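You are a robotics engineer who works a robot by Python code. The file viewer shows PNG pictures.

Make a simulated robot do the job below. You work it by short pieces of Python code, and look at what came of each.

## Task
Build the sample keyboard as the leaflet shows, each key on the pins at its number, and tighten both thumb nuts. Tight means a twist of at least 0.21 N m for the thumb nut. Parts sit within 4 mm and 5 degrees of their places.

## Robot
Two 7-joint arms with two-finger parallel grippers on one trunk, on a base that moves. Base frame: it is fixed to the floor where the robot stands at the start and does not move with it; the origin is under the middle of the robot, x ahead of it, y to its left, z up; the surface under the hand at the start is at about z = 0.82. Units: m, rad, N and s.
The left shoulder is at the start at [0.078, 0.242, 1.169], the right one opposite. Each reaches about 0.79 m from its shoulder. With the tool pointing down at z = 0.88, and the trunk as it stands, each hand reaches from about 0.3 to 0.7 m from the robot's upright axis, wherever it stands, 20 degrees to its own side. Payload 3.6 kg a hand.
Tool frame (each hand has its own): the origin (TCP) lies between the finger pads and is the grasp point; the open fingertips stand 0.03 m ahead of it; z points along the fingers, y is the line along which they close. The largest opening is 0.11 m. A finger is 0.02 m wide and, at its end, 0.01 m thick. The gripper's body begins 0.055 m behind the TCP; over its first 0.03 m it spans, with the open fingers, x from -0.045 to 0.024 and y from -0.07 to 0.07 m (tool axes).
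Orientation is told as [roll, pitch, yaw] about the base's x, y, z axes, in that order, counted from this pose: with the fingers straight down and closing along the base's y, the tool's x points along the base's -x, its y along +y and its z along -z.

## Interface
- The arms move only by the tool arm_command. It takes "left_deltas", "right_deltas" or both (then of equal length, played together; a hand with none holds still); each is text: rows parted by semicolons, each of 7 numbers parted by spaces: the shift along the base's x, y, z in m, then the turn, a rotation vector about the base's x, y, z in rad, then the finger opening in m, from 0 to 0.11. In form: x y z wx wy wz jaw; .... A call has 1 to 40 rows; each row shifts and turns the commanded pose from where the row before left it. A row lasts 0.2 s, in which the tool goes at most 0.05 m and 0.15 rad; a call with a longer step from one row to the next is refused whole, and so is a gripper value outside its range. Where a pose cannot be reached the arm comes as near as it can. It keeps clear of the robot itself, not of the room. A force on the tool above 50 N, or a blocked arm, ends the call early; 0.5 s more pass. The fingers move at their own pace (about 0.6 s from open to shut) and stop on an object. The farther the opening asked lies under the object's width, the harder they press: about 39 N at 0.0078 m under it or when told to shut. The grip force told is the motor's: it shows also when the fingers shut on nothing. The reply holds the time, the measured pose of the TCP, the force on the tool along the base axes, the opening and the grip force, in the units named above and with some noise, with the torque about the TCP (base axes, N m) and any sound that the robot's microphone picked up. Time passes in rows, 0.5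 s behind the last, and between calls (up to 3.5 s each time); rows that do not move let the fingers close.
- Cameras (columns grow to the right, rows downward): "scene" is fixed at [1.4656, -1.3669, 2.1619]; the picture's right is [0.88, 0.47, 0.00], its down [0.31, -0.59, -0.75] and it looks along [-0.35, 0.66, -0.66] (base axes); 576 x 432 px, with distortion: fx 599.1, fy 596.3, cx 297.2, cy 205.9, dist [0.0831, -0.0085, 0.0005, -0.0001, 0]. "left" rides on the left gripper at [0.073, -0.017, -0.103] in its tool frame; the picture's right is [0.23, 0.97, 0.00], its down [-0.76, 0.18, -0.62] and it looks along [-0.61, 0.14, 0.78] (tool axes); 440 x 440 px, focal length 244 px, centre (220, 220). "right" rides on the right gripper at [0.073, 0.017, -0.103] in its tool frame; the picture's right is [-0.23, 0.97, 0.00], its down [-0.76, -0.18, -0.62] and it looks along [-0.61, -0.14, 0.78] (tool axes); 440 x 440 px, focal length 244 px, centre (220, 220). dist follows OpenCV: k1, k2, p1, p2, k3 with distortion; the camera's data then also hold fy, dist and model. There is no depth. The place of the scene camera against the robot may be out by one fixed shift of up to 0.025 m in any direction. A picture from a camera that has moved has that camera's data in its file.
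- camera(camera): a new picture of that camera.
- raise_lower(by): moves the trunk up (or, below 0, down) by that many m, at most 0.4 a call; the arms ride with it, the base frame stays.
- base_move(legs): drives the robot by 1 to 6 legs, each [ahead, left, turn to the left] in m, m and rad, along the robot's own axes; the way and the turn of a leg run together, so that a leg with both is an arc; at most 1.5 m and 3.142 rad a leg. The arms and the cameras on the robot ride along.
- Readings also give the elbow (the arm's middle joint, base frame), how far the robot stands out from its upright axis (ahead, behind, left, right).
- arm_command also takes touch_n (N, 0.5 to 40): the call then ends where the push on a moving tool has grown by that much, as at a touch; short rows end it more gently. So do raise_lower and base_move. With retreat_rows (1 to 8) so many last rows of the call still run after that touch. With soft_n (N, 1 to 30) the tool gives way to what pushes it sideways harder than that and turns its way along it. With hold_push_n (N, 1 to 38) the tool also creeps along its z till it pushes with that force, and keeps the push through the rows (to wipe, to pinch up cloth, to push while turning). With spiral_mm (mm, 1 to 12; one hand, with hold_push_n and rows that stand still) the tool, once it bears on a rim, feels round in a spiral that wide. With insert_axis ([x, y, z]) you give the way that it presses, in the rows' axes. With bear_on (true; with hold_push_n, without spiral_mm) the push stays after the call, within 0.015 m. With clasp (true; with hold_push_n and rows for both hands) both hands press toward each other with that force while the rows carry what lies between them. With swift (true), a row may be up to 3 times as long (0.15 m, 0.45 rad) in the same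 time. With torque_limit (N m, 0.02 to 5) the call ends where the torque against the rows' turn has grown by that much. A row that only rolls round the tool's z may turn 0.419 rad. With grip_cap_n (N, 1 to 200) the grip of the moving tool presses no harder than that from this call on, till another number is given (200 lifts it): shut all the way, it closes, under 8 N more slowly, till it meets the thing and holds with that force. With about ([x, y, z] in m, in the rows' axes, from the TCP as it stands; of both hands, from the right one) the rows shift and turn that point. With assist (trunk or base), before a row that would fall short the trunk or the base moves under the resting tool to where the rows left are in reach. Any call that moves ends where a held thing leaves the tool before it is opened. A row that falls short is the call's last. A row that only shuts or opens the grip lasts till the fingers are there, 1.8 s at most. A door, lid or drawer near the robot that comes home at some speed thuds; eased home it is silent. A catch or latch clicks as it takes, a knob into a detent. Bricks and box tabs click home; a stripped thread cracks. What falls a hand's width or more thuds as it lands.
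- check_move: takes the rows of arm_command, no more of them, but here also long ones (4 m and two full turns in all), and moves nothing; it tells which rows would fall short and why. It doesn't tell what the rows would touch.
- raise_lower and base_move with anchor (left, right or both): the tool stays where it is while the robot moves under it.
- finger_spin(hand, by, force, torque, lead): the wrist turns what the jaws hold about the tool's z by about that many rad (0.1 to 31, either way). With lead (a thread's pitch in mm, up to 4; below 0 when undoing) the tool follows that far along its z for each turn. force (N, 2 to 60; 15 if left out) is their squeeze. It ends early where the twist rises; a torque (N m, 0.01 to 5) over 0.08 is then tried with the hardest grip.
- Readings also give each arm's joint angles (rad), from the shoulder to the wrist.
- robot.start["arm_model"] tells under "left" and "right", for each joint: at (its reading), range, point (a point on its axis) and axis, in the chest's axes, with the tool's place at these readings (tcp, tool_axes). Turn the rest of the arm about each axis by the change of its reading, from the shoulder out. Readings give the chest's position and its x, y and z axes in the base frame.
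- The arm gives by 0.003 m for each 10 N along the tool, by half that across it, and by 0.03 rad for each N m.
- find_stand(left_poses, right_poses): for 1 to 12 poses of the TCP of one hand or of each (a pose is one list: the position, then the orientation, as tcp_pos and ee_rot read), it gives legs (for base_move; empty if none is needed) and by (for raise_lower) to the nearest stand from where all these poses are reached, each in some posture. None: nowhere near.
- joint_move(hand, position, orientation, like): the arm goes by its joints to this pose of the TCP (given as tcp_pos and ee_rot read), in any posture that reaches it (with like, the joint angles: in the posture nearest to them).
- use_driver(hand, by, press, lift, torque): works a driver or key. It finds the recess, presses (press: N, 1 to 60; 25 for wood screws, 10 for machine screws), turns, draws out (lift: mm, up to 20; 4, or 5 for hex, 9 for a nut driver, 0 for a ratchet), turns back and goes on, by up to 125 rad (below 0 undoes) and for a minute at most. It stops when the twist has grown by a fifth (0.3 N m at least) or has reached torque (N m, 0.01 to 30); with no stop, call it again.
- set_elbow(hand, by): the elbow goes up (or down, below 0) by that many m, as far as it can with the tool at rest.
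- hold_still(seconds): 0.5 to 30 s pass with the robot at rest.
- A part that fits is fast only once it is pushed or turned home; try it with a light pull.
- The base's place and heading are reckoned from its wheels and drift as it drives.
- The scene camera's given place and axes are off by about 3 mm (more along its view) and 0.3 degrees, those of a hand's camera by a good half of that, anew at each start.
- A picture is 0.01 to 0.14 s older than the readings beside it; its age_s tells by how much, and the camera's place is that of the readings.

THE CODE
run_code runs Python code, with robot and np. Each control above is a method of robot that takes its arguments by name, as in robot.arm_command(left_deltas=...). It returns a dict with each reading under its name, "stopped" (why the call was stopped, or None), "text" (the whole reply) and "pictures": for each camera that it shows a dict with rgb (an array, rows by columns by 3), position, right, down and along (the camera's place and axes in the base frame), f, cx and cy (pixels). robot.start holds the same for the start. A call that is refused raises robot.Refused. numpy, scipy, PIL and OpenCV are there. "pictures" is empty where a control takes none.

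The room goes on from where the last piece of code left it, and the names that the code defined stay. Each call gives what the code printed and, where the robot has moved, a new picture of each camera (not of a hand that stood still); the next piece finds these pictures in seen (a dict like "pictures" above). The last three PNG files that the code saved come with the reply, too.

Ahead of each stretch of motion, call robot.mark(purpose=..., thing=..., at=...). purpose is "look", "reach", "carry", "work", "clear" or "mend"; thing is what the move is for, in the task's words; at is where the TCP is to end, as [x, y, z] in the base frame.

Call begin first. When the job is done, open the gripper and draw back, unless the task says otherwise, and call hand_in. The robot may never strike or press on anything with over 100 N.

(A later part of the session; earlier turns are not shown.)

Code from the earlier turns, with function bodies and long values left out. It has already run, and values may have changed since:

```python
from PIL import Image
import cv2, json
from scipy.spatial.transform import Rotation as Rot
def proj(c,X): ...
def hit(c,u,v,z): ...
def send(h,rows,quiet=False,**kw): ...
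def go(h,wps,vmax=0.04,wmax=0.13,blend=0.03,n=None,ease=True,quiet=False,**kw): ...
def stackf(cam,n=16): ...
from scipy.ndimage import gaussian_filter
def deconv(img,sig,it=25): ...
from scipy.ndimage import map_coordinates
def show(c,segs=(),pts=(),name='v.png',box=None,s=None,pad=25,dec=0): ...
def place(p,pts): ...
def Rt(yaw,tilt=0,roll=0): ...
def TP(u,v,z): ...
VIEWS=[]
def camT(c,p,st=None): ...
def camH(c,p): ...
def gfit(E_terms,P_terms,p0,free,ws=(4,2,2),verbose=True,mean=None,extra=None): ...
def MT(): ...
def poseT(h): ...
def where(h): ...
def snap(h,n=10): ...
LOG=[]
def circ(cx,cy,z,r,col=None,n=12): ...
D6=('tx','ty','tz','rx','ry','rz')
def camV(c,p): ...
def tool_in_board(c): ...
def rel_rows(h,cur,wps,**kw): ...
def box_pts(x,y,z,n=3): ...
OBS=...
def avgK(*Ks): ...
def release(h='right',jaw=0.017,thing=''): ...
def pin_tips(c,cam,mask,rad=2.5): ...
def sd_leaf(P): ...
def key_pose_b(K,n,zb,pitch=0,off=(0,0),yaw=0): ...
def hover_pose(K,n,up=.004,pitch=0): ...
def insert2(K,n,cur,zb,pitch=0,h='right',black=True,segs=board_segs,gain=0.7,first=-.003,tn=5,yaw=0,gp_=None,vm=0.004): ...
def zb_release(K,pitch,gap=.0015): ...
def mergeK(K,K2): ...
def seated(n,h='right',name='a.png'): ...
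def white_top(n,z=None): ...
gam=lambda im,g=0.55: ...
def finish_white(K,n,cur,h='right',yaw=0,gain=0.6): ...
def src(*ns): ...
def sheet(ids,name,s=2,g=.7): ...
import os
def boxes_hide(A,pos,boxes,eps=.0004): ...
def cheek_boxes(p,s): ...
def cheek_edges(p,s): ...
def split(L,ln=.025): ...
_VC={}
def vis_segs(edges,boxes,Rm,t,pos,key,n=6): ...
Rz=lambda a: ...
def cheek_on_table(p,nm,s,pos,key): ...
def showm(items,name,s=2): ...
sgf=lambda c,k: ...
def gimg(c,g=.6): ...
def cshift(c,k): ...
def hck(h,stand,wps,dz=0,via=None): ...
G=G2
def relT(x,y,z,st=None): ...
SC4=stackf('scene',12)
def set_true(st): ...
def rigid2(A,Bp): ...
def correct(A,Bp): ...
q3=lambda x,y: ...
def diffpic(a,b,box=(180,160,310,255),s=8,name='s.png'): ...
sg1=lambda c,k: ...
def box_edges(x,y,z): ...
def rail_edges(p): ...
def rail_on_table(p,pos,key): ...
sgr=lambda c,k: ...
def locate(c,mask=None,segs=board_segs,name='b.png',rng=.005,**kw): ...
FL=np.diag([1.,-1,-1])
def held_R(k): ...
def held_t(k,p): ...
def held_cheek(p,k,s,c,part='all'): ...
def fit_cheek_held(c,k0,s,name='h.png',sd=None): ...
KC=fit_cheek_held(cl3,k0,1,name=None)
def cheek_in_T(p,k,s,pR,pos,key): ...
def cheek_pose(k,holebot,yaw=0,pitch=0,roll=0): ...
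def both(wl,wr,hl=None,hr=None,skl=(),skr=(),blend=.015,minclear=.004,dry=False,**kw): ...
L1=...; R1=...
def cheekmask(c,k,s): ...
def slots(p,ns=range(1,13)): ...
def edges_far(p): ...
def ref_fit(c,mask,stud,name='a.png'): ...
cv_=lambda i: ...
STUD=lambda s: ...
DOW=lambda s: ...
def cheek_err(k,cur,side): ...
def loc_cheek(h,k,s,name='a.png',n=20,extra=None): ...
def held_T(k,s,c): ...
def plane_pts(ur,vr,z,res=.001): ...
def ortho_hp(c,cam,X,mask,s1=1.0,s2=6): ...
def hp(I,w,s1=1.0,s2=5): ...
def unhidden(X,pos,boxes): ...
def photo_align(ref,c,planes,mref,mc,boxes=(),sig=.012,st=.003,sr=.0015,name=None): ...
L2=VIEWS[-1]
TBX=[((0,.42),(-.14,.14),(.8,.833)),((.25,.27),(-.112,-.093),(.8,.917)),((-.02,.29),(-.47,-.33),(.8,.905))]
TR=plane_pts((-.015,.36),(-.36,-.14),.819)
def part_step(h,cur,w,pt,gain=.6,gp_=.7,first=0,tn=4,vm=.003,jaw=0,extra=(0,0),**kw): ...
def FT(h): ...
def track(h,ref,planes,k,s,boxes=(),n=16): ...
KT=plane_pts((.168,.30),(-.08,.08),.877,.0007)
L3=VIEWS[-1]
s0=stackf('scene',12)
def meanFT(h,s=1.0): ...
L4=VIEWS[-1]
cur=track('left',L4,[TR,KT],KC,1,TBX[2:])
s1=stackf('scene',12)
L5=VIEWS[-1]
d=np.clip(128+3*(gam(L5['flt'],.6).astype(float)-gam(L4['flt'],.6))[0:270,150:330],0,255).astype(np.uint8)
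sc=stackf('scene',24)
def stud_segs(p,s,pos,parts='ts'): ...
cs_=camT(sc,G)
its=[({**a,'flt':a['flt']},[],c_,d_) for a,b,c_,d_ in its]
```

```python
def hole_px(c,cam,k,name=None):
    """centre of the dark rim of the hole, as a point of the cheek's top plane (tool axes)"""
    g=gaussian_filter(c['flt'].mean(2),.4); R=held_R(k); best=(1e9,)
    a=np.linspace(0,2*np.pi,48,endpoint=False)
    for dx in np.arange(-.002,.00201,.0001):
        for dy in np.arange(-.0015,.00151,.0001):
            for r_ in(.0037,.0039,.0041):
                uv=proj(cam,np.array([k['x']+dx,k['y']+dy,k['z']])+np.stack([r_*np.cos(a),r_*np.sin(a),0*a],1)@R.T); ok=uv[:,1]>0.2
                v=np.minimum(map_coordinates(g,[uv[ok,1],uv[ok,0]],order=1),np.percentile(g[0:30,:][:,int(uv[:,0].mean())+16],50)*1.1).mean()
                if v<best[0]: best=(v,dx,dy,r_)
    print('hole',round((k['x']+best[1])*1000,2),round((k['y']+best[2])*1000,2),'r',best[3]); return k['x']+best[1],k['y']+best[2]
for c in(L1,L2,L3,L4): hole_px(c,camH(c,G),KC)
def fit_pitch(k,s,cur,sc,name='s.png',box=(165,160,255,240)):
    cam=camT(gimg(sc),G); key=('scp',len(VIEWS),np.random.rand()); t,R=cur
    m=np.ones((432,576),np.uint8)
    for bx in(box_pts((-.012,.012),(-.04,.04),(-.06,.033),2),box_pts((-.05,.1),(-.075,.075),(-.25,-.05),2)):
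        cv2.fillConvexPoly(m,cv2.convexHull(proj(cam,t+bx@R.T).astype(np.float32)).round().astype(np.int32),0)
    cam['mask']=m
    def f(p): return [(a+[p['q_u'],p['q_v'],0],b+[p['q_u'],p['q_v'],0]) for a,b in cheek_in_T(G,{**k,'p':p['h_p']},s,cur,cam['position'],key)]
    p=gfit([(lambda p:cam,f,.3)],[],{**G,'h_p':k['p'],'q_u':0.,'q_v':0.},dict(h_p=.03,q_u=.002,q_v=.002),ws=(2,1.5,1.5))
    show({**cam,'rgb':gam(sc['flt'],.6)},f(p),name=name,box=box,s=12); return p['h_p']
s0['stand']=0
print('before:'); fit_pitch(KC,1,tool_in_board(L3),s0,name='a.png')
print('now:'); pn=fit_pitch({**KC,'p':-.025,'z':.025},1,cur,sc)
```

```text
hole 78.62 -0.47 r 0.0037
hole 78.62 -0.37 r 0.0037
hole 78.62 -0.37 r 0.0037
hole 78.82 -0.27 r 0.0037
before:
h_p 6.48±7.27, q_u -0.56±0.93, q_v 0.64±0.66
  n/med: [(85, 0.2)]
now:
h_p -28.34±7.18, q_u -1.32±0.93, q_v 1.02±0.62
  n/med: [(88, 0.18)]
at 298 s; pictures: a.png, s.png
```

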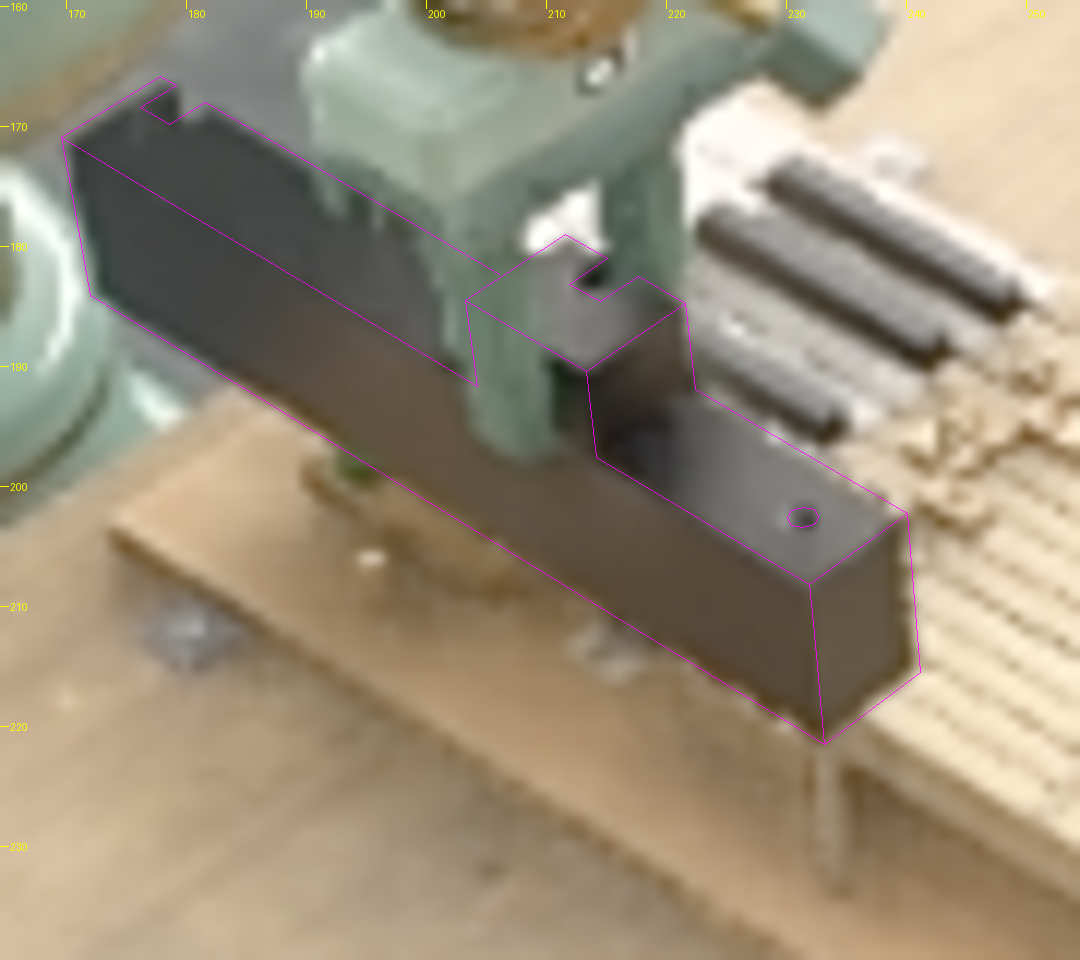

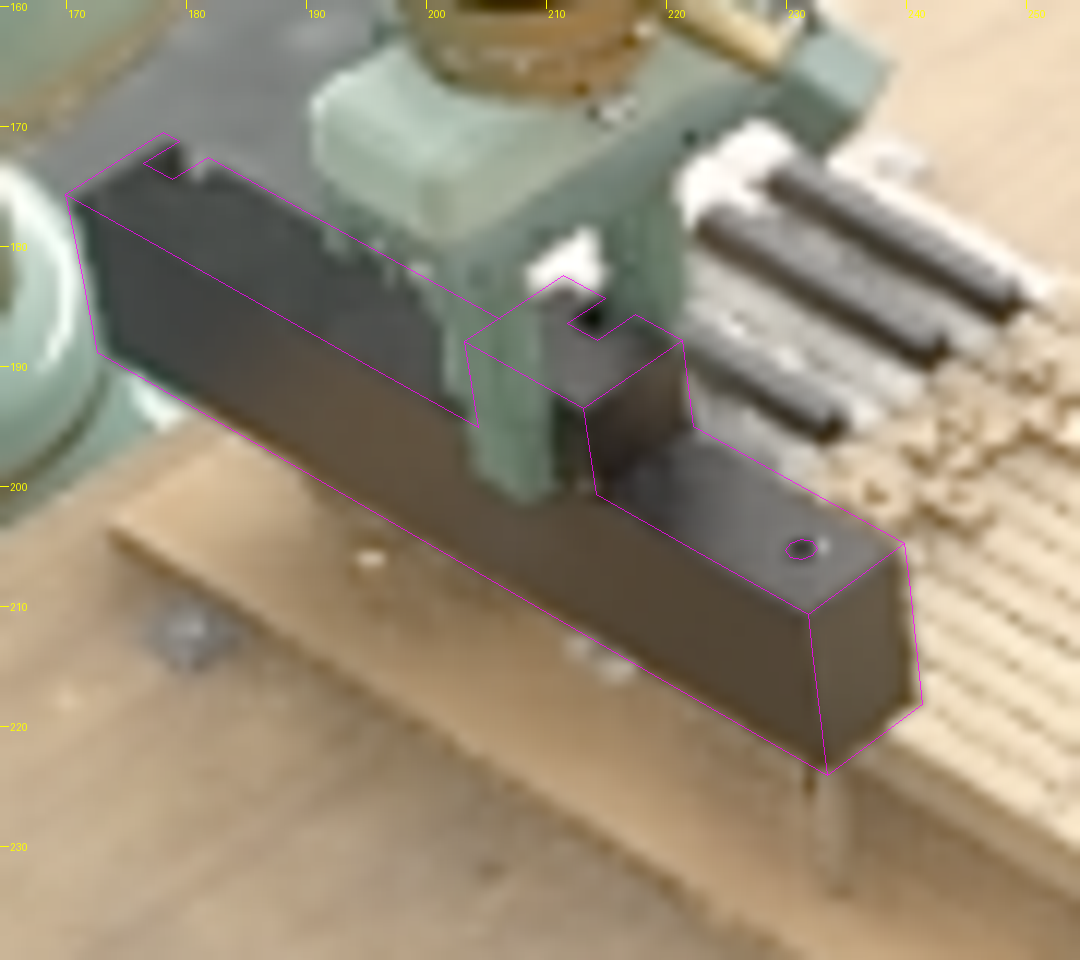

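```python
camh=camH(L5,G); print(hit(camh,259.9,11.1,.027),hit(camh,261.3,9.3,.0247))
X=hit(camh,261.3,9.3,.0247); KC0=dict(KC); KC=dict(KC,x=float(X[0]),y=float(X[1]),z=.0247,p=-.029); cheek_err(KC,cur,-1)
robot.mark(purpose='mend',thing='right cheek',at=TP(.182,-.102,.913).tolist())
pt=held_t(KC,G); Ru=Rot.from_rotvec([0,-.007,0]).as_matrix()@cur[1]; free=(cur[0]+[.0006,0,-.0005],Ru); cheek_err(KC,free,-1)
w=cheek_pose(KC,(*STUD(-1),.899)); dR=Rot.from_matrix(w[1]@free[1].T).as_rotvec()*[0,.9,0]; R2=Rot.from_rotvec(dR).as_matrix()@free[1]
b0=free[0]+free[1]@pt; b1=np.r_[b0[:2]+(STUD(-1)-b0[:2])*[.85,.5],.899]
rows=rel_rows('left',free,[(b1-R2@pt,R2,0)],n=3,ease=False); print(np.round(rows,4))
r=send('left',rows); cur=track('left',L5,[TR,KT],KC,1,TBX[2:],n=24); L6=VIEWS[-1]
def holepic(cs,name='a.png',side=-1):
    its=[]
    for c,k in cs:
        cam=camV(c,G); t,R=tool_in_board(c); Rc=R@held_R(k); hb=t+R@held_t(k,G); uv=proj(cam,hb+Rc[:,2]*G['ch'])[0].astype(int)
        ring=[(hb+Rc@a,hb+Rc@b) for a,b in circ(0,0,G['ch'],.0036,n=24)]; im=c['flt'] if c['hand']=='right' else deconv(c['flt'],1.0,20).astype(float)
        y0=max(0,uv[1]-16); its.append(({**cam,'flt':np.clip(im*2.2,0,255)},circ(*STUD(side),G['sz']-.0008,.003,n=24)+ring,(uv[0]-20,y0,uv[0]+18,y0+32),14))
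    showm(its,name); os.remove('_t.png')
holepic([(L5,KC),(L6,KC)])
```

```text
[ 0.07911461 -0.0001368   0.027     ] [ 0.0796094  -0.00004057  0.0247    ]
hole bottom off stud [ 0.8  -0.15] z 896.2 | off dowel [ 0.85 -0.5 ] z 891.7 | rpy [  0.2 -26.    2. ]
hole bottom off stud [ 1.95 -0.15] z 896.3 | off dowel [ 2.04 -0.5 ] z 890.5 | rpy [  0.2 -33.    2. ]
[[ 0.0002 -0.0001  0.0017  0.0034  0.0093 -0.      0.    ]
 [ 0.0002 -0.0001  0.0017  0.0034  0.0093 -0.      0.    ]
 [ 0.0002 -0.0001  0.0017  0.0034  0.0093 -0.      0.    ]]
left t 298.9 pos [0.5111, -0.195, 0.9811] rot [-0.004, -0.032, 2.79] F [-2.0, 1.4, -3.2] T [0.02, -0.02, 0.04] gap 0.0358 grip 38.9 stopped: None
    left joints allow a turn about the tool's z of: [2.094, -4.887] | stops so far: 1, the hardest at 63 N
view 115
photo [ 0.46 -1.89 -0.89 -2.08  1.84 -1.13] ± [0.07 0.03 0.04 0.14 0.3  0.14] n [32928, 19687] ncc [0.97, 0.98]
hole bottom off stud [0.89 0.1 ] z 899.3 | off dowel [0.91 0.72] z 899.8 | rpy [ 3.5  3.  -3.5]
force [-2.4  0.6 -3.2] torque [ 0.03 -0.01  0.04]
at 299 s; pictures: scene, left, a.png
```

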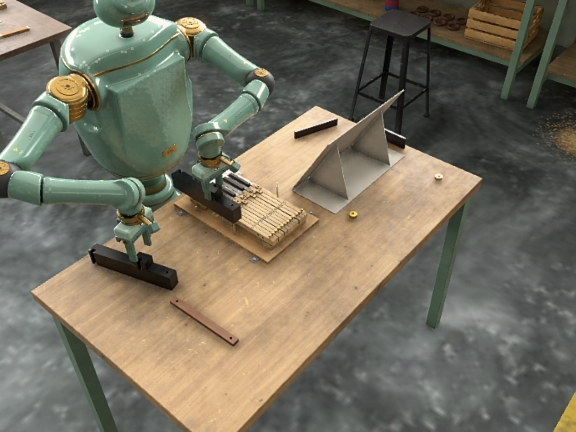

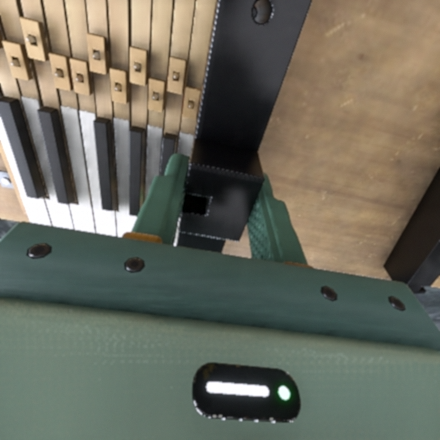

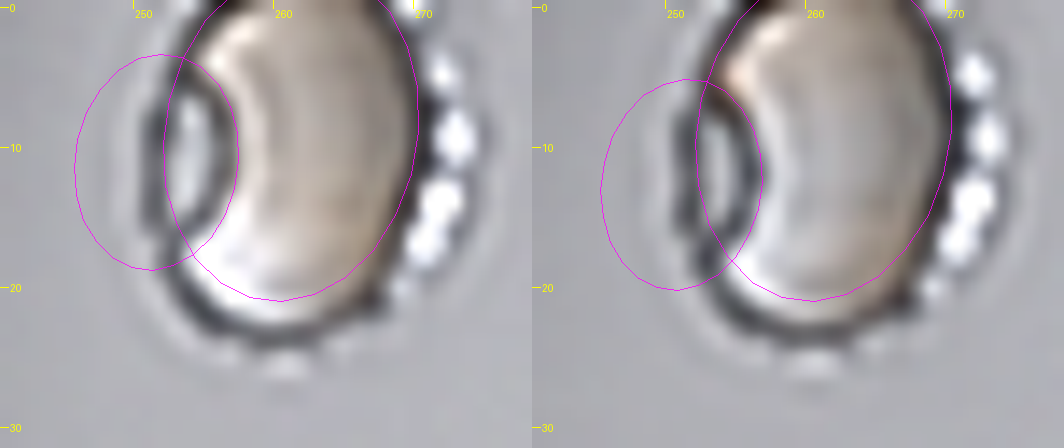

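```python
d=MT().T@np.array([-.0013,-.0002,0]); r=send('left',[[*d,0,0,0,0]])
cur=track('left',L6,[TR,KT],KC,1,TBX[2:],n=24); L7=VIEWS[-1]; holepic([(L6,KC),(L7,KC)])
```

```text
left t 299.4 pos [0.5105, -0.1943, 0.9815] rot [-0.002, -0.024, 2.787] F [0.2, 0.1, -2.3] T [-0.05, -0.1, -0.01] gap 0.0358 grip 39.4 stopped: None
    left joints allow a turn about the tool's z of: [2.094, -4.887] | stops so far: 1, the hardest at 63 N
view 116
photo [ 0.22 -1.51 -0.77  0.76  0.8  -0.88] ± [0.07 0.03 0.04 0.13 0.3  0.14] n [33535, 20197] ncc [0.97, 0.99]
hole bottom off stud [ 0.68 -0.13] z 899.7 | off dowel [0.67 0.57] z 899.1 | rpy [ 4.9 -3.6 -4. ]
force [ 0.2  0.2 -2.3] torque [-0.01 -0.11 -0.01]
at 299 s; pictures: scene, a.png
```

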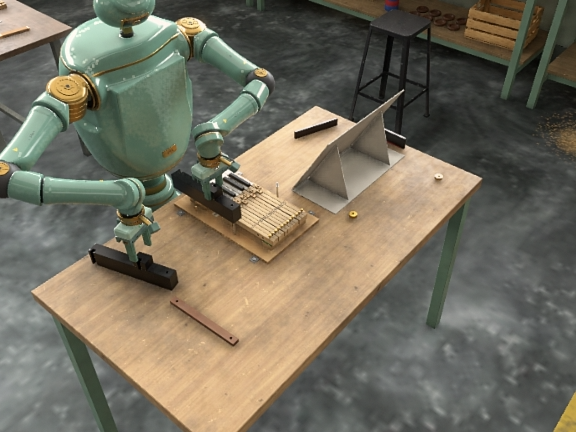

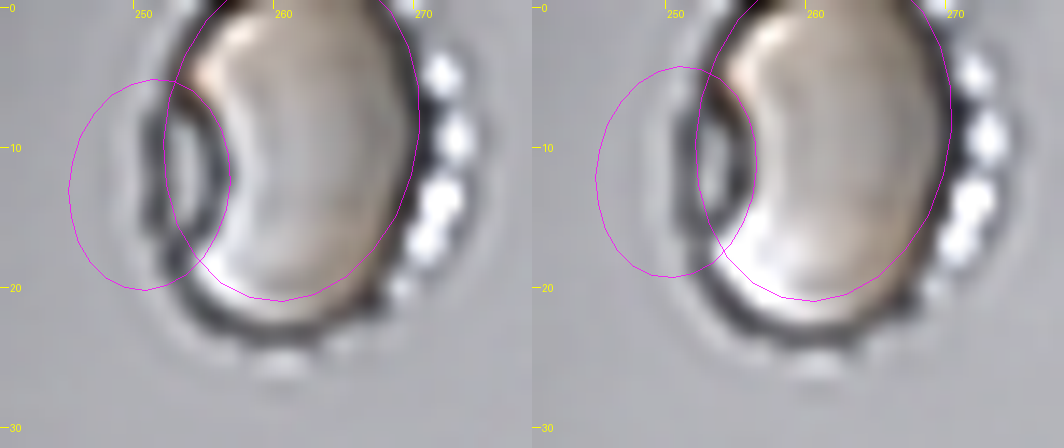

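```python
robot.mark(purpose='carry',thing='right cheek',at=TP(.182,-.102,.913).tolist())
d=MT().T@np.array([-.0007,.0001,0]); r=send('left',[[*d,0,0,0,0],[0]*7]+[[0,0,-.0015,0,0,0,0]]*4+[[0,0,-.003,0,0,0,0]]*2,touch_n=3.5)
cur=track('left',L7,[TR,KT],KC,1,TBX[2:],n=24); L8=VIEWS[-1]; holepic([(L7,KC),(L8,KC)])
```

```text
left t 301.5 pos [0.509, -0.195, 0.9699] rot [0.0, -0.031, 2.788] F [0.2, 0.5, -1.9] T [0.06, -0.17, 0.09] gap 0.0358 grip 39.0 stopped: None
    left joints allow a turn about the tool's z of: [2.094, -4.887] | stops so far: 1, the hardest at 63 N
view 117
photo [ 1.9  -1.47 -0.24 -1.32  1.68 -0.19] ± [0.08 0.03 0.04 0.15 0.35 0.16] n [32388, 18440] ncc [0.96, 0.98]
hole bottom off stud [-0.46 -0.01] z 887.6 | off dowel [-0.46  0.5 ] z 888.0 | rpy [-1.   1.9 -2.9]
force [ 0.   0.5 -1.9] torque [ 0.11 -0.14  0.09]
at 302 s; pictures: scene, left, a.png
```

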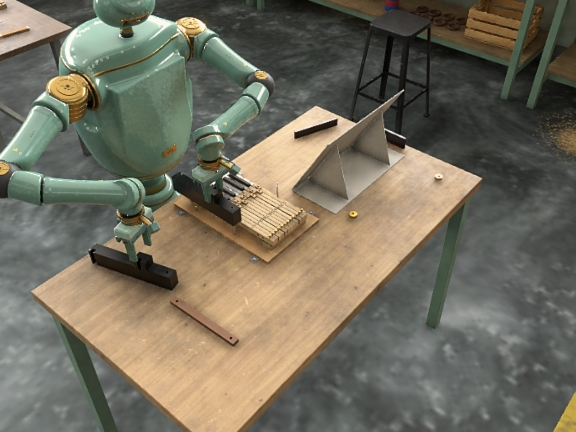

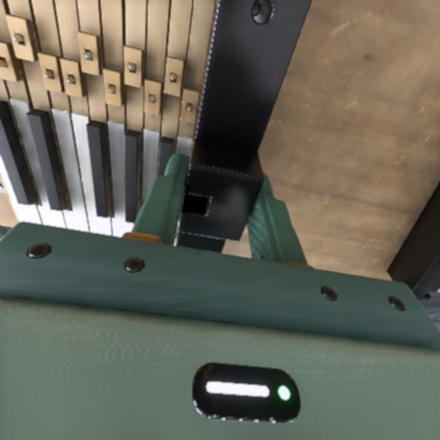

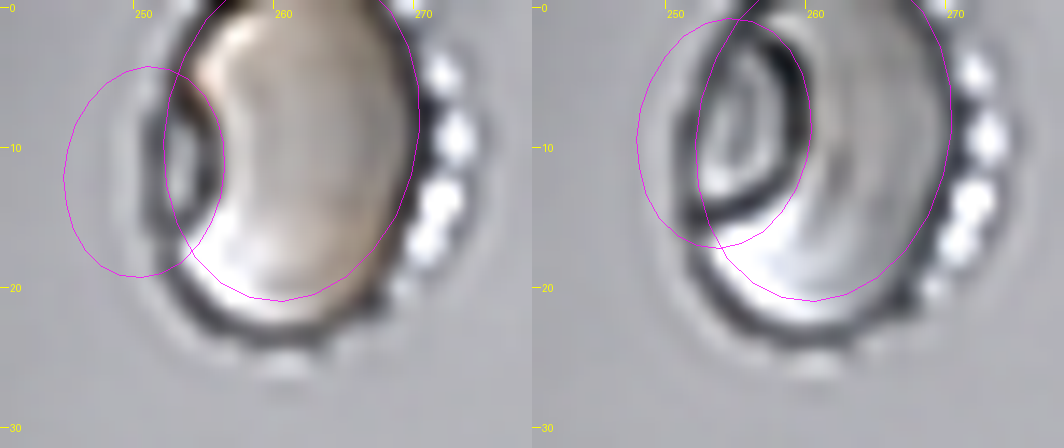

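```python
d=MT().T@np.array([.0002,.0003,0]); r=send('left',[[*d[:2],-.002,0,0,0,0]]+[[0,0,-.00425,0,0,0,0]]*8,touch_n=4)
cur=track('left',L8,[TR,KT],KC,1,TBX[2:],n=24); L9=VIEWS[-1]; holepic([(L8,KC),(L9,KC)])
```

```text
left t 303.8 pos [0.5093, -0.1937, 0.9346] rot [0.003, -0.025, 2.788] F [2.1, -1.4, -1.8] T [-0.06, -0.17, 0.0] gap 0.0358 grip 38.7 stopped: None
    left joints allow a turn about the tool's z of: [1.92, -4.887] | stops so far: 1, the hardest at 63 N
view 118
photo [ 2.17 -1.3  -0.32 -0.08  2.58  0.39] ± [0.07 0.04 0.05 0.21 0.42 0.2 ] n [28257, 15625] ncc [0.96, 0.97]
hole bottom off stud [ 0.13 -0.22] z 852.1 | off dowel [0.14 0.34] z 851.8 | rpy [-1.8 -1.8 -3.2]
force [ 2.5 -0.6 -1.8] torque [ 0.   -0.18  0.  ]
at 304 s; pictures: scene, left, a.png
```

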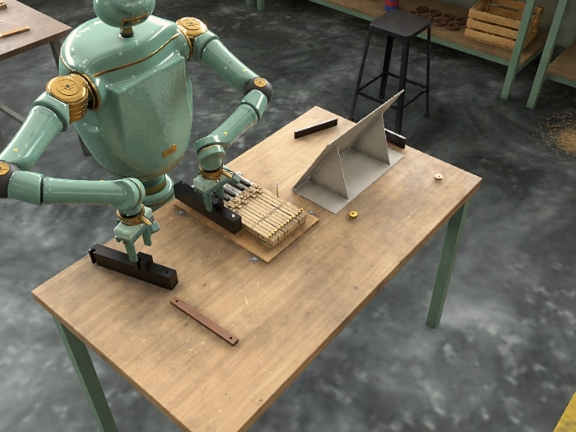

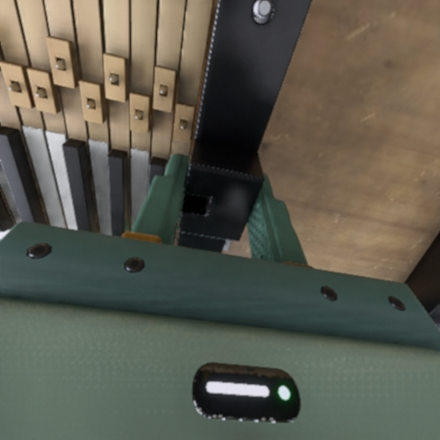

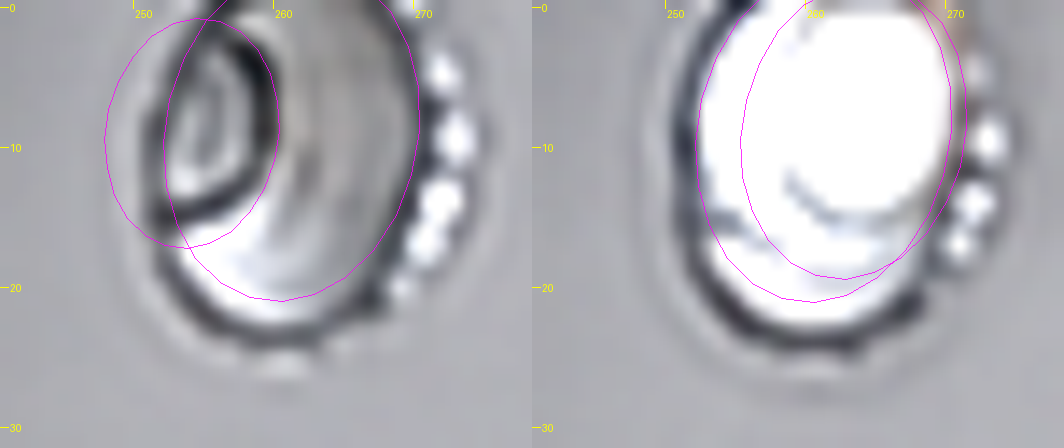

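```python
d=MT().T@np.array([.0004,0,0]); r=send('left',[[*d[:2],-.0015,0,0,0,0]]+[[0,0,-.002,0,0,0,0]]*3+[[0,0,-.003,0,0,0,0]]*4+[[0,0,-.001,0,0,0,0]]*3,touch_n=5)
cur=track('left',L9,[TR,KT],KC,1,TBX[2:],n=16); L10=VIEWS[-1]
sc=stackf('scene',24); sc['stand']=0; cs_=camT(sc,G)
def cheek_home(side,pos,key): return vis_segs(cheek_edges(G,-side),cheek_boxes(G,-side),np.eye(3),np.array([*STUD(side),G['zb']]),pos,('home',side,key))
show({**cs_,'rgb':gam(sc['flt'],.6)},cheek_home(-1,cs_['position'],'sc'),name='s.png',box=(165,170,255,245),s=13)
```

```text
left t 306.2 pos [0.5096, -0.1936, 0.9135] rot [0.0, -0.034, 2.789] F [2.3, -1.2, -1.2] T [0.11, 0.18, 0.0] gap 0.0358 grip 38.9 stopped: None
    left joints allow a turn about the tool's z of: [1.745, -4.712] | stops so far: 1, the hardest at 63 N
view 119
photo [ 1.65 -1.41 -0.88 -2.56  4.22  0.85] ± [0.07 0.03 0.05 0.21 0.43 0.21] n [25682, 13542] ncc [0.97, 0.98]
hole bottom off stud [-0.18 -0.33] z 829.8 | off dowel [-0.18 -0.23] z 831.4 | rpy [-2.8  9.3 -0.7]
force [ 2.6 -0.3 -1.2] torque [0.04 0.21 0.  ]
at 306 s; pictures: scene, left, s.png
```

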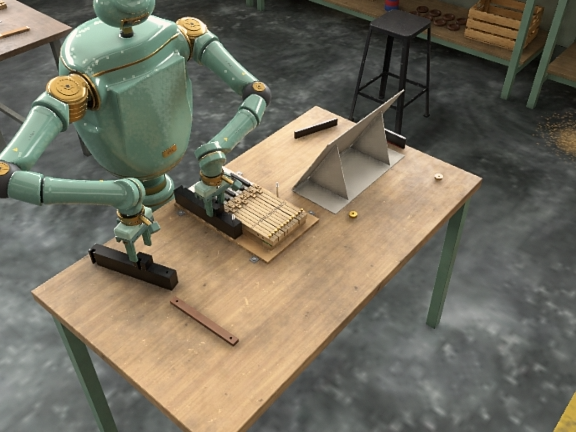

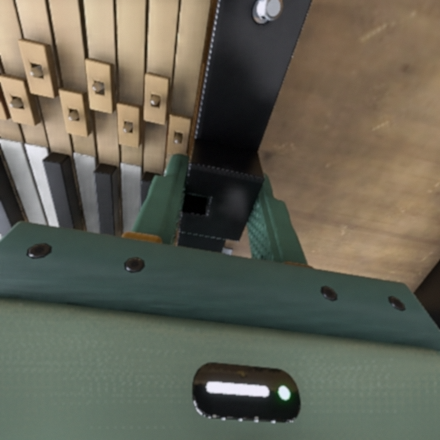

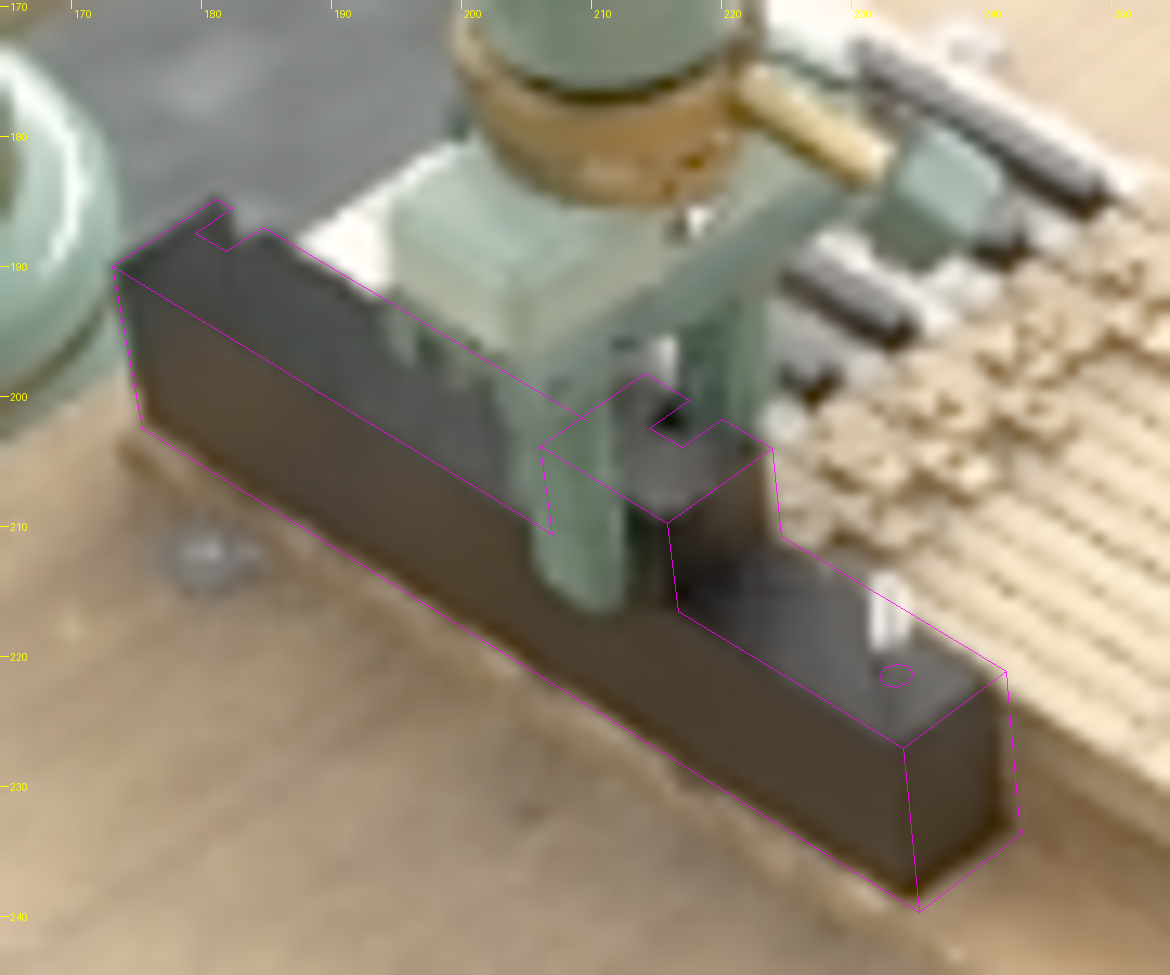

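```python
robot.mark(purpose='work',thing='right cheek',at=TP(.182,-.102,.912).tolist())
r=send('left',[[0,0,-.001,0,0,0,0]]*6,touch_n=12); FT('left')
cur=track('left',L10,[TR,KT],KC,1,TBX[2:],n=16)
pL=release('left',jaw=.041,thing='right cheek')
sc=stackf('scene',24); sc['stand']=0; cs_=camT(sc,G)
show({**cs_,'rgb':gam(sc['flt'],.6)},cheek_home(-1,cs_['position'],'sc'),name='s.png',box=(165,170,255,245),s=13)
c=snap('left',24); c['mask2']=cheekmask(c,KC,1)
for j,a in enumerate(D6): G['V%d'%c['id']+a]=G['V%d'%L10['id']+a] if j<3 else 0.
G.update(photo_align(L10,c,[TR,KT],L10['mask2'],c['mask2'],TBX[2:])); cam=camV(c,G)
show({**cam,'rgb':gam(c['flt'],.6)},cheek_home(-1,cam['position'],'l')+stud_segs(G,-1,cam['position'],'t'),name='a.png',box=(100,0,340,270),s=4); L11=c
```

```text
left t 308.0 pos [0.5097, -0.1934, 0.9136] rot [0.002, -0.034, 2.791] F [0.3, -2.2, -2.4] T [-0.05, -0.01, 0.1] gap 0.0358 grip 39.2 stopped: stopped in row 6 (left hand): the force on the tool changed by as much as was asked; the commanded pose now lies on the row's line, as far along as the tool got
    left joints allow a turn about the tool's z of: [1.745, -4.712] | stops so far: 1, the hardest at 63 N | stopped in row 6 (left hand): the force on the tool changed by as much as was asked; the commanded pose now lies on the row's line, as far along as the tool got
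force [ 1.  -2.  -2.4] torque [-0.04 -0.03  0.1 ]
view 120
photo [ 1.09 -0.98 -1.66 -3.6   2.97  0.49] ± [0.05 0.02 0.04 0.15 0.3  0.15] n [26020, 13283] ncc [0.98, 0.99]
hole bottom off stud [-0.12 -0.2 ] z 829.8 | off dowel [-0.11 -0.24] z 831.3 | rpy [-4.1  8.3  0.2]
force [ 1.  -2.  -2.4] torque [-0.04 -0.03  0.1 ]
gap 0.041 F [-0.6, -0.3, 1.0]
view 121
photo [ 2.05 -0.59  0.52 -1.39  1.51  1.31] ± [0.06 0.03 0.05 0.16 0.35 0.18] n [25122, 12747] ncc [0.98, 0.99]
at 309 s; pictures: scene, left, s.png, a.png
```

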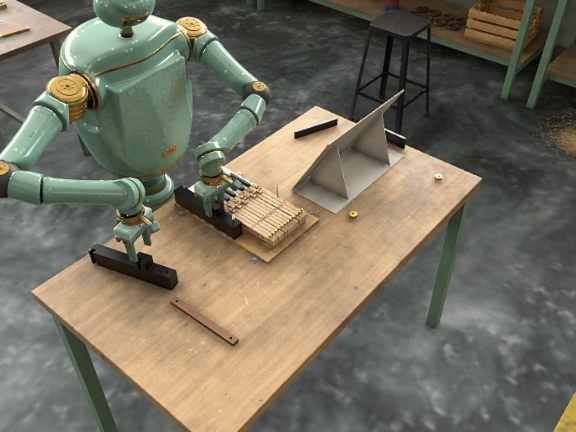

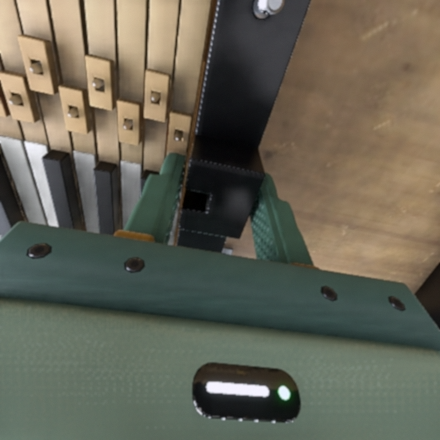

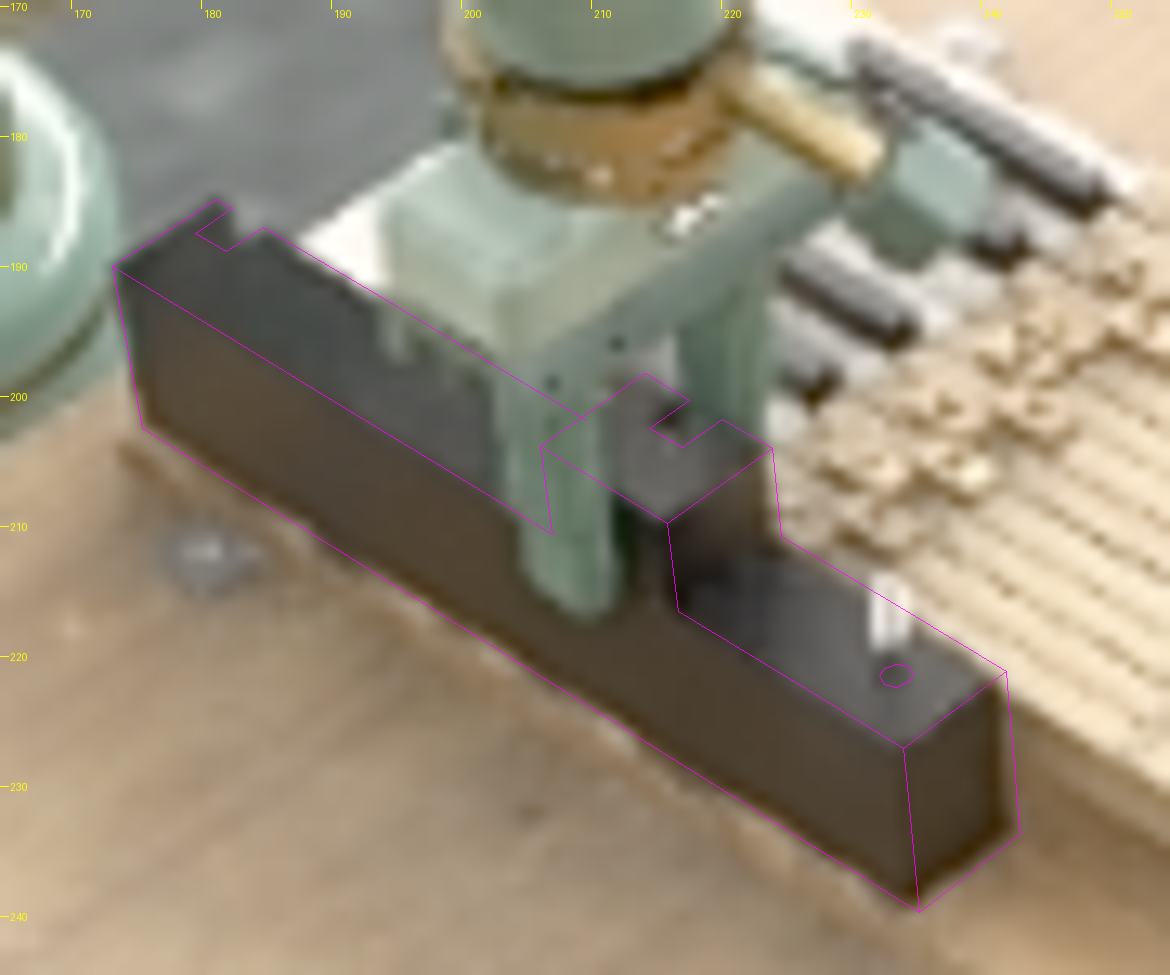

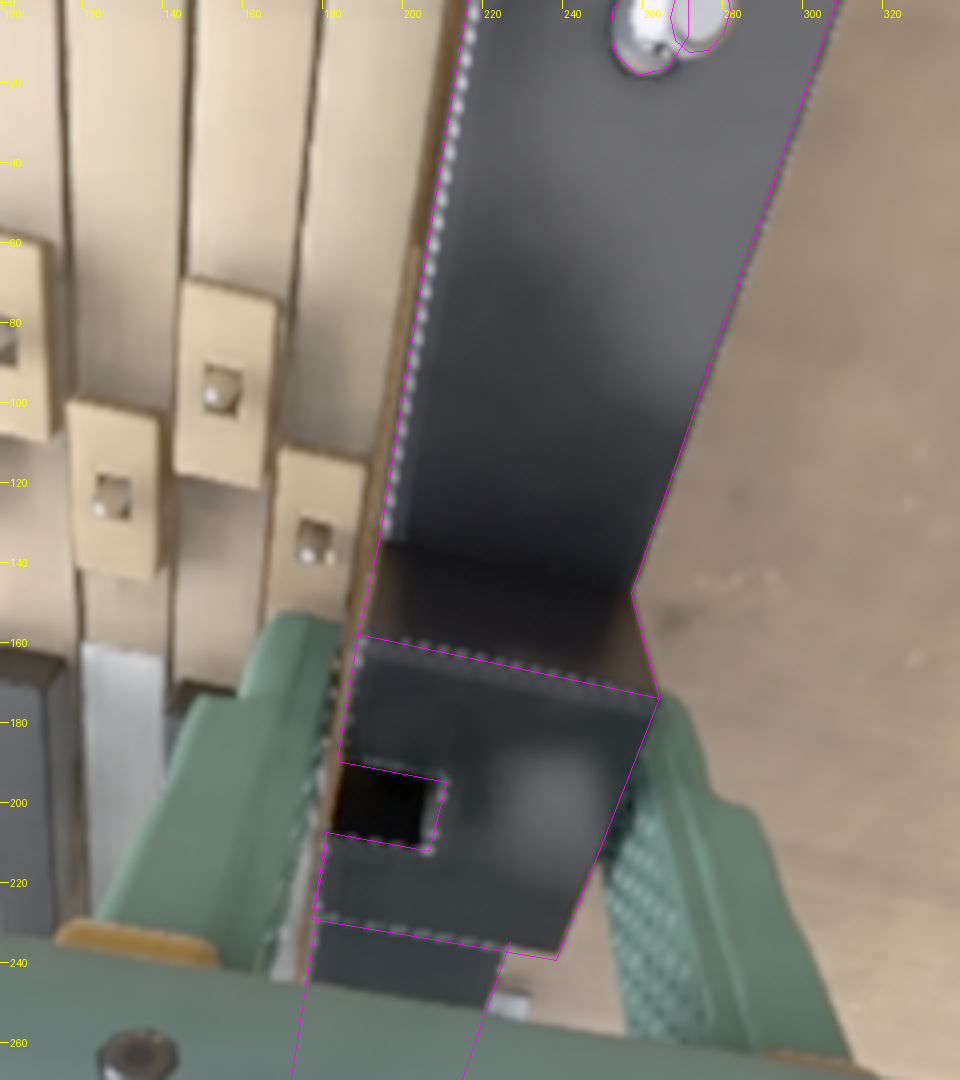

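```python
OBS['CR']=(dict(u=G['su'],v=-G['sv'],a=0),(-.258,.019),(-.0175,.0175),(.82,.886)); OBS['CRb']=(dict(u=G['su'],v=-G['sv'],a=0),(-.1,-.056),(-.0175,.0175),(.82,.915))
R1g=gimg(R1); G.update({'ei'+ax:0. for ax in 'xyz'}); _VC.clear()
p_=gfit([(cshift(R1g,'i'),sg1(R1,'r1'),.3)],[],G,dict(C1u=.004,C1v=.004,C1a=.01,eiz=.0008),ws=(5,3,2,2))
k1=dict(u=p_['C1u'],v=p_['C1v'],a=p_['C1a']); GX1=-.0765; gc1=place(k1,[(GX1,0,0)])[0]; print(k1,gc1); where('right')
robot.mark(purpose='reach',thing='left cheek',at=TP(gc1[0],gc1[1],.902).tolist())
r=go('right',[(TP(gc1[0],gc1[1],.930),Rt(k1['a']-np.pi),.052),(TP(gc1[0],gc1[1],.9025),None,.048)],vmax=.008,blend=.002,ease=False,touch_n=5)
where('right'); R2_=snap('right',12)
showm([(camT(R2_,G),sg1(R2_,'r2')(p_),(90,0,330,280),4)],'a.png'); os.remove('_t.png')
```

```text
C1u 253.01±0.15, C1v -364.02±0.07, C1a 287.57±1.10, eiz -0.58±0.31
  n/med: [(342, 0.29)]
{'u': 0.25301090004530513, 'v': -0.3640244182416458, 'a': 0.28757434639179197} [ 0.1796524  -0.38572189  0.        ]
right T pos [ 179.8 -386.   952.3] rpy [   -4.7     0.5 -2848.3]
right t 311.1 pos [0.4097, -0.458, 0.9022] rot [-0.003, -0.003, 3.086] F [1.0, -0.3, -0.3] T [0.0, 0.01, 0.0] gap 0.0484 grip 0.1 stopped: None
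    right joints allow a turn about the tool's z of: [3.316, -3.316] | stops so far: 1, the hardest at 63 N
right T pos [ 177.9 -385.7  900.5] rpy [   -1.2    -1.8 -2852.9]
view 122
at 311 s; pictures: scene, right, a.png
```

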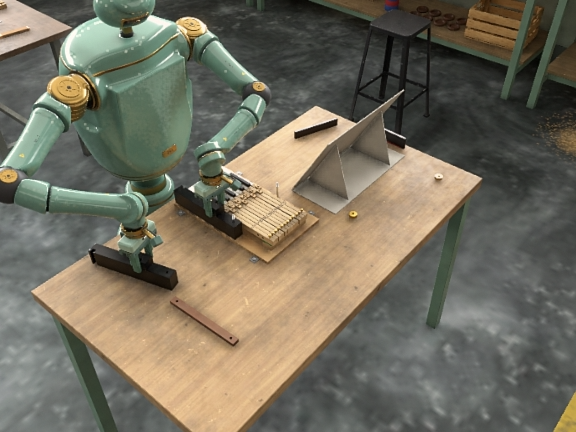

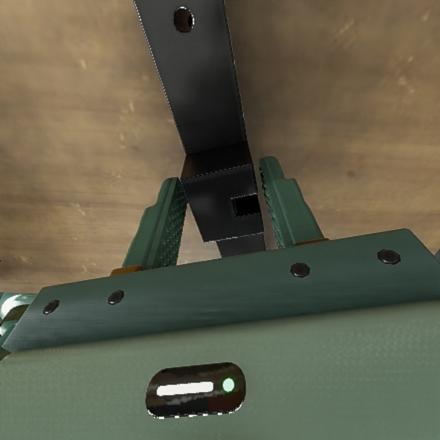

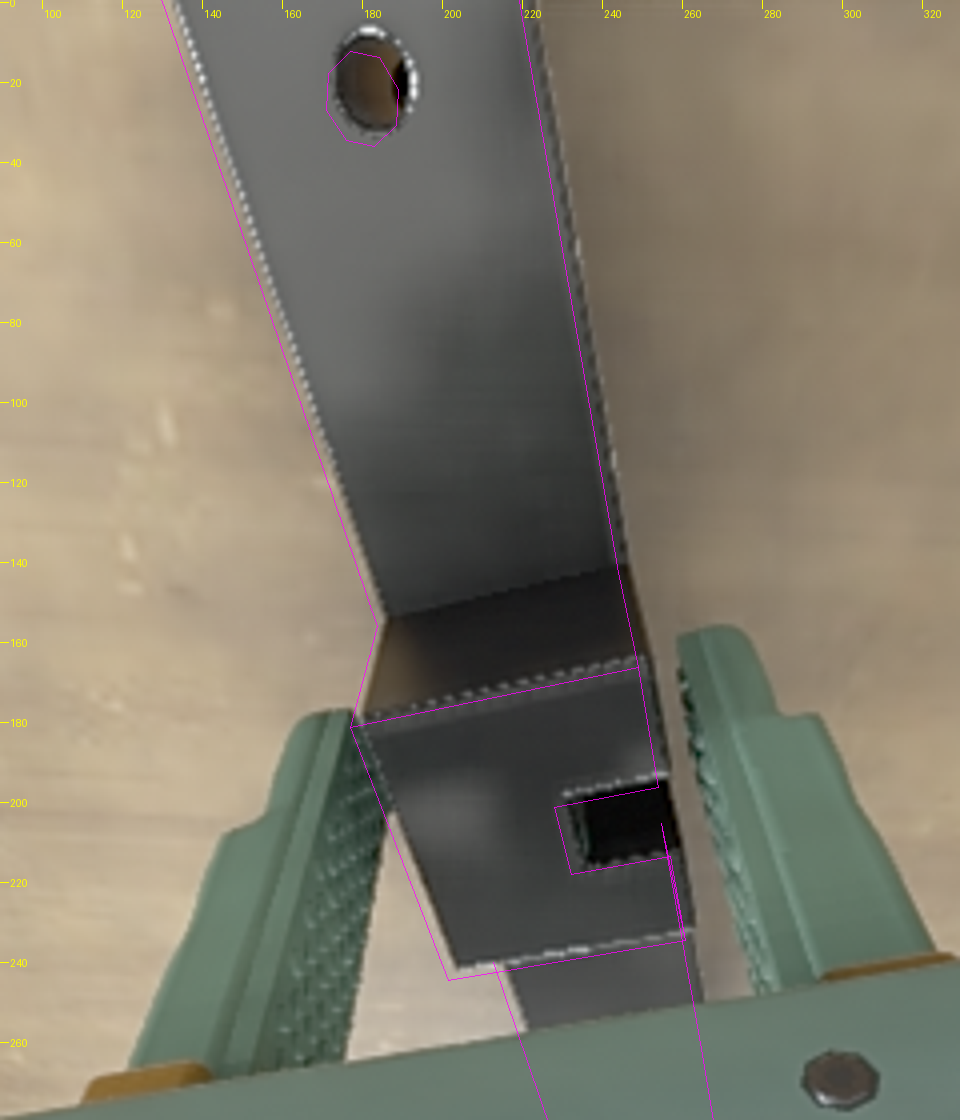

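```python
send('right',[[0,0,0,0,0,0,0.0]]); R3=snap('right',24); pg,Rg=poseT('right'); where('right')
Rin=R3['tp'][1].T@MT().T@Rz(k1['a']); e=Rot.from_matrix(FL@Rin).as_euler('xyz'); print('in-hand rpy from the table',e*1000,'z',R3['tp'][0][2]-.8736)
_VC.clear(); KD=fit_cheek_held(R3,dict(x=.077,y=0.,z=float(R3['tp'][0][2]-.8736),r=0.,p=float(e[1]),a=.001),-1,sd=dict(h_x=.003,h_y=.002,h_z=.001,h_a=.003,h_p=.002))
camh=camH(R3,G); ring=lambda k,r:[(held_t(k,G)+held_R(k)@a,held_t(k,G)+held_R(k)@b) for a,b in circ(0,0,G['ch'],r,n=24)]
uv=proj(camh,[KD['x'],KD['y'],KD['z']])[0].astype(int)
showm([({**camh,'flt':np.clip(R3['flt']*2,0,255)},ring(KD,.0036)+ring(KD,.0044),(uv[0]-20,0,uv[0]+20,42),20)],'a.png')
# slip
def bar_edges(L,T,H): return box_edges((-L/2,L/2),(-T/2,T/2),(0,H))
def bar_on_table(p,nm,pos,key): return vis_segs(bar_edges(p[nm+'L'],p[nm+'T'],p[nm+'H']),[((-p[nm+'L']/2,p[nm+'L']/2),(-p[nm+'T']/2,p[nm+'T']/2),(0,p[nm+'H']))],Rz(p[nm+'a']),np.array([p[nm+'u'],p[nm+'v'],p['zt']]),pos,(nm,key))
G.update(SLu=.088,SLv=.5247,SLa=float(np.arctan2(.174,.070)),SLL=.19,SLT=.0095,SLH=.026)
vs=[gimg(VIEWS[i]) for i in(82,83,90,91,98,75)]+[gimg(SC4)]; ks_='jklmnop'
for k_ in ks_: G.update({'e%s%s'%(k_,ax):0. for ax in 'xyz'})
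G.update(ejx=.0029,ejy=.0024,ekx=.0029,eky=.0024,ely=-.003,emy=-.001)
tt=[(cshift(c,ks_[i]),(lambda p,c=c,i=i:bar_on_table(p,'SL',camT(c,G)['position'],i)),0.3) for i,c in enumerate(vs)]
f_=dict(SLu=.005,SLv=.005,SLa=.03,SLL=.006,SLT=.002,SLH=.004); f_.update({'e%s%s'%(k_,ax):(.002 if ax!='z' else .0008) for k_ in ks_ for ax in 'xyz'})
G2=gfit(tt,[],G,f_,ws=(5,3,2,2))
showm([(tt[0][0](G2),tt[0][1](G2),(0,0,110,220),4),(tt[2][0](G2),tt[2][1](G2),(110,110,180,280),5),(tt[5][0](G2),tt[5][1](G2),(305,155,390,245),6),(tt[6][0](G2),tt[6][1](G2),(285,110,345,145),8)],'b.png'); os.remove('_t.png')
```

```text
right t 312.1 pos [0.4098, -0.4585, 0.9026] rot [0.003, -0.005, 3.086] F [-0.4, -1.1, 2.0] T [-0.03, 0.0, 0.03] gap 0.0359 grip 39.0 stopped: None
    right joints allow a turn about the tool's z of: [3.316, -3.316] | stops so far: 1, the hardest at 63 N
view 123
right T pos [ 176.5 -385.8  902.1] rpy [    2.5    -3.6 -2853.4]
in-hand rpy from the table [ 2.4732655  -3.57688141 -0.6758216 ] z 0.028518918748635103
h_x 79.12±0.11, h_y -0.20±0.05, h_z 27.57±0.20, h_a -0.83±1.46, h_p -2.54±1.87
  n/med: [(294, 0.28)]
SLu 88.20±0.80, SLv 523.75±0.93, SLa 1214.33±1.29, SLL 189.34±1.33, SLT 8.56±0.08, SLH 31.57±0.15, ejx -0.79±0.89, ejy 1.55±0.98, ejz 0.01±0.63, ekx -0.34±0.92, eky 0.22±1.12, ekz 0.98±0.58, elx 5.47±0.83, ely -1.58±0.88, elz 0.30±0.76, emx 5.78±0.84, emy 0.03±0.89, emz 0.19±0.70, enx -0.84±0.86, eny -0.99±1.06, enz -0.05±0.80, eox -0.83±0.98, eoy -0.18±1.26, eoz 0.07±0.75, epx -2.68±1.20, epy 1.88±1.49, epz 0.76±0.73
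  n/med: [(251, 0.14), (159, 0.14), (95, 0.4), (122, 0.43), (132, 0.37), (105, 0.44), (72, 0.24)]
at 312 s; pictures: scene, right, h.png, a.png, b.png
```

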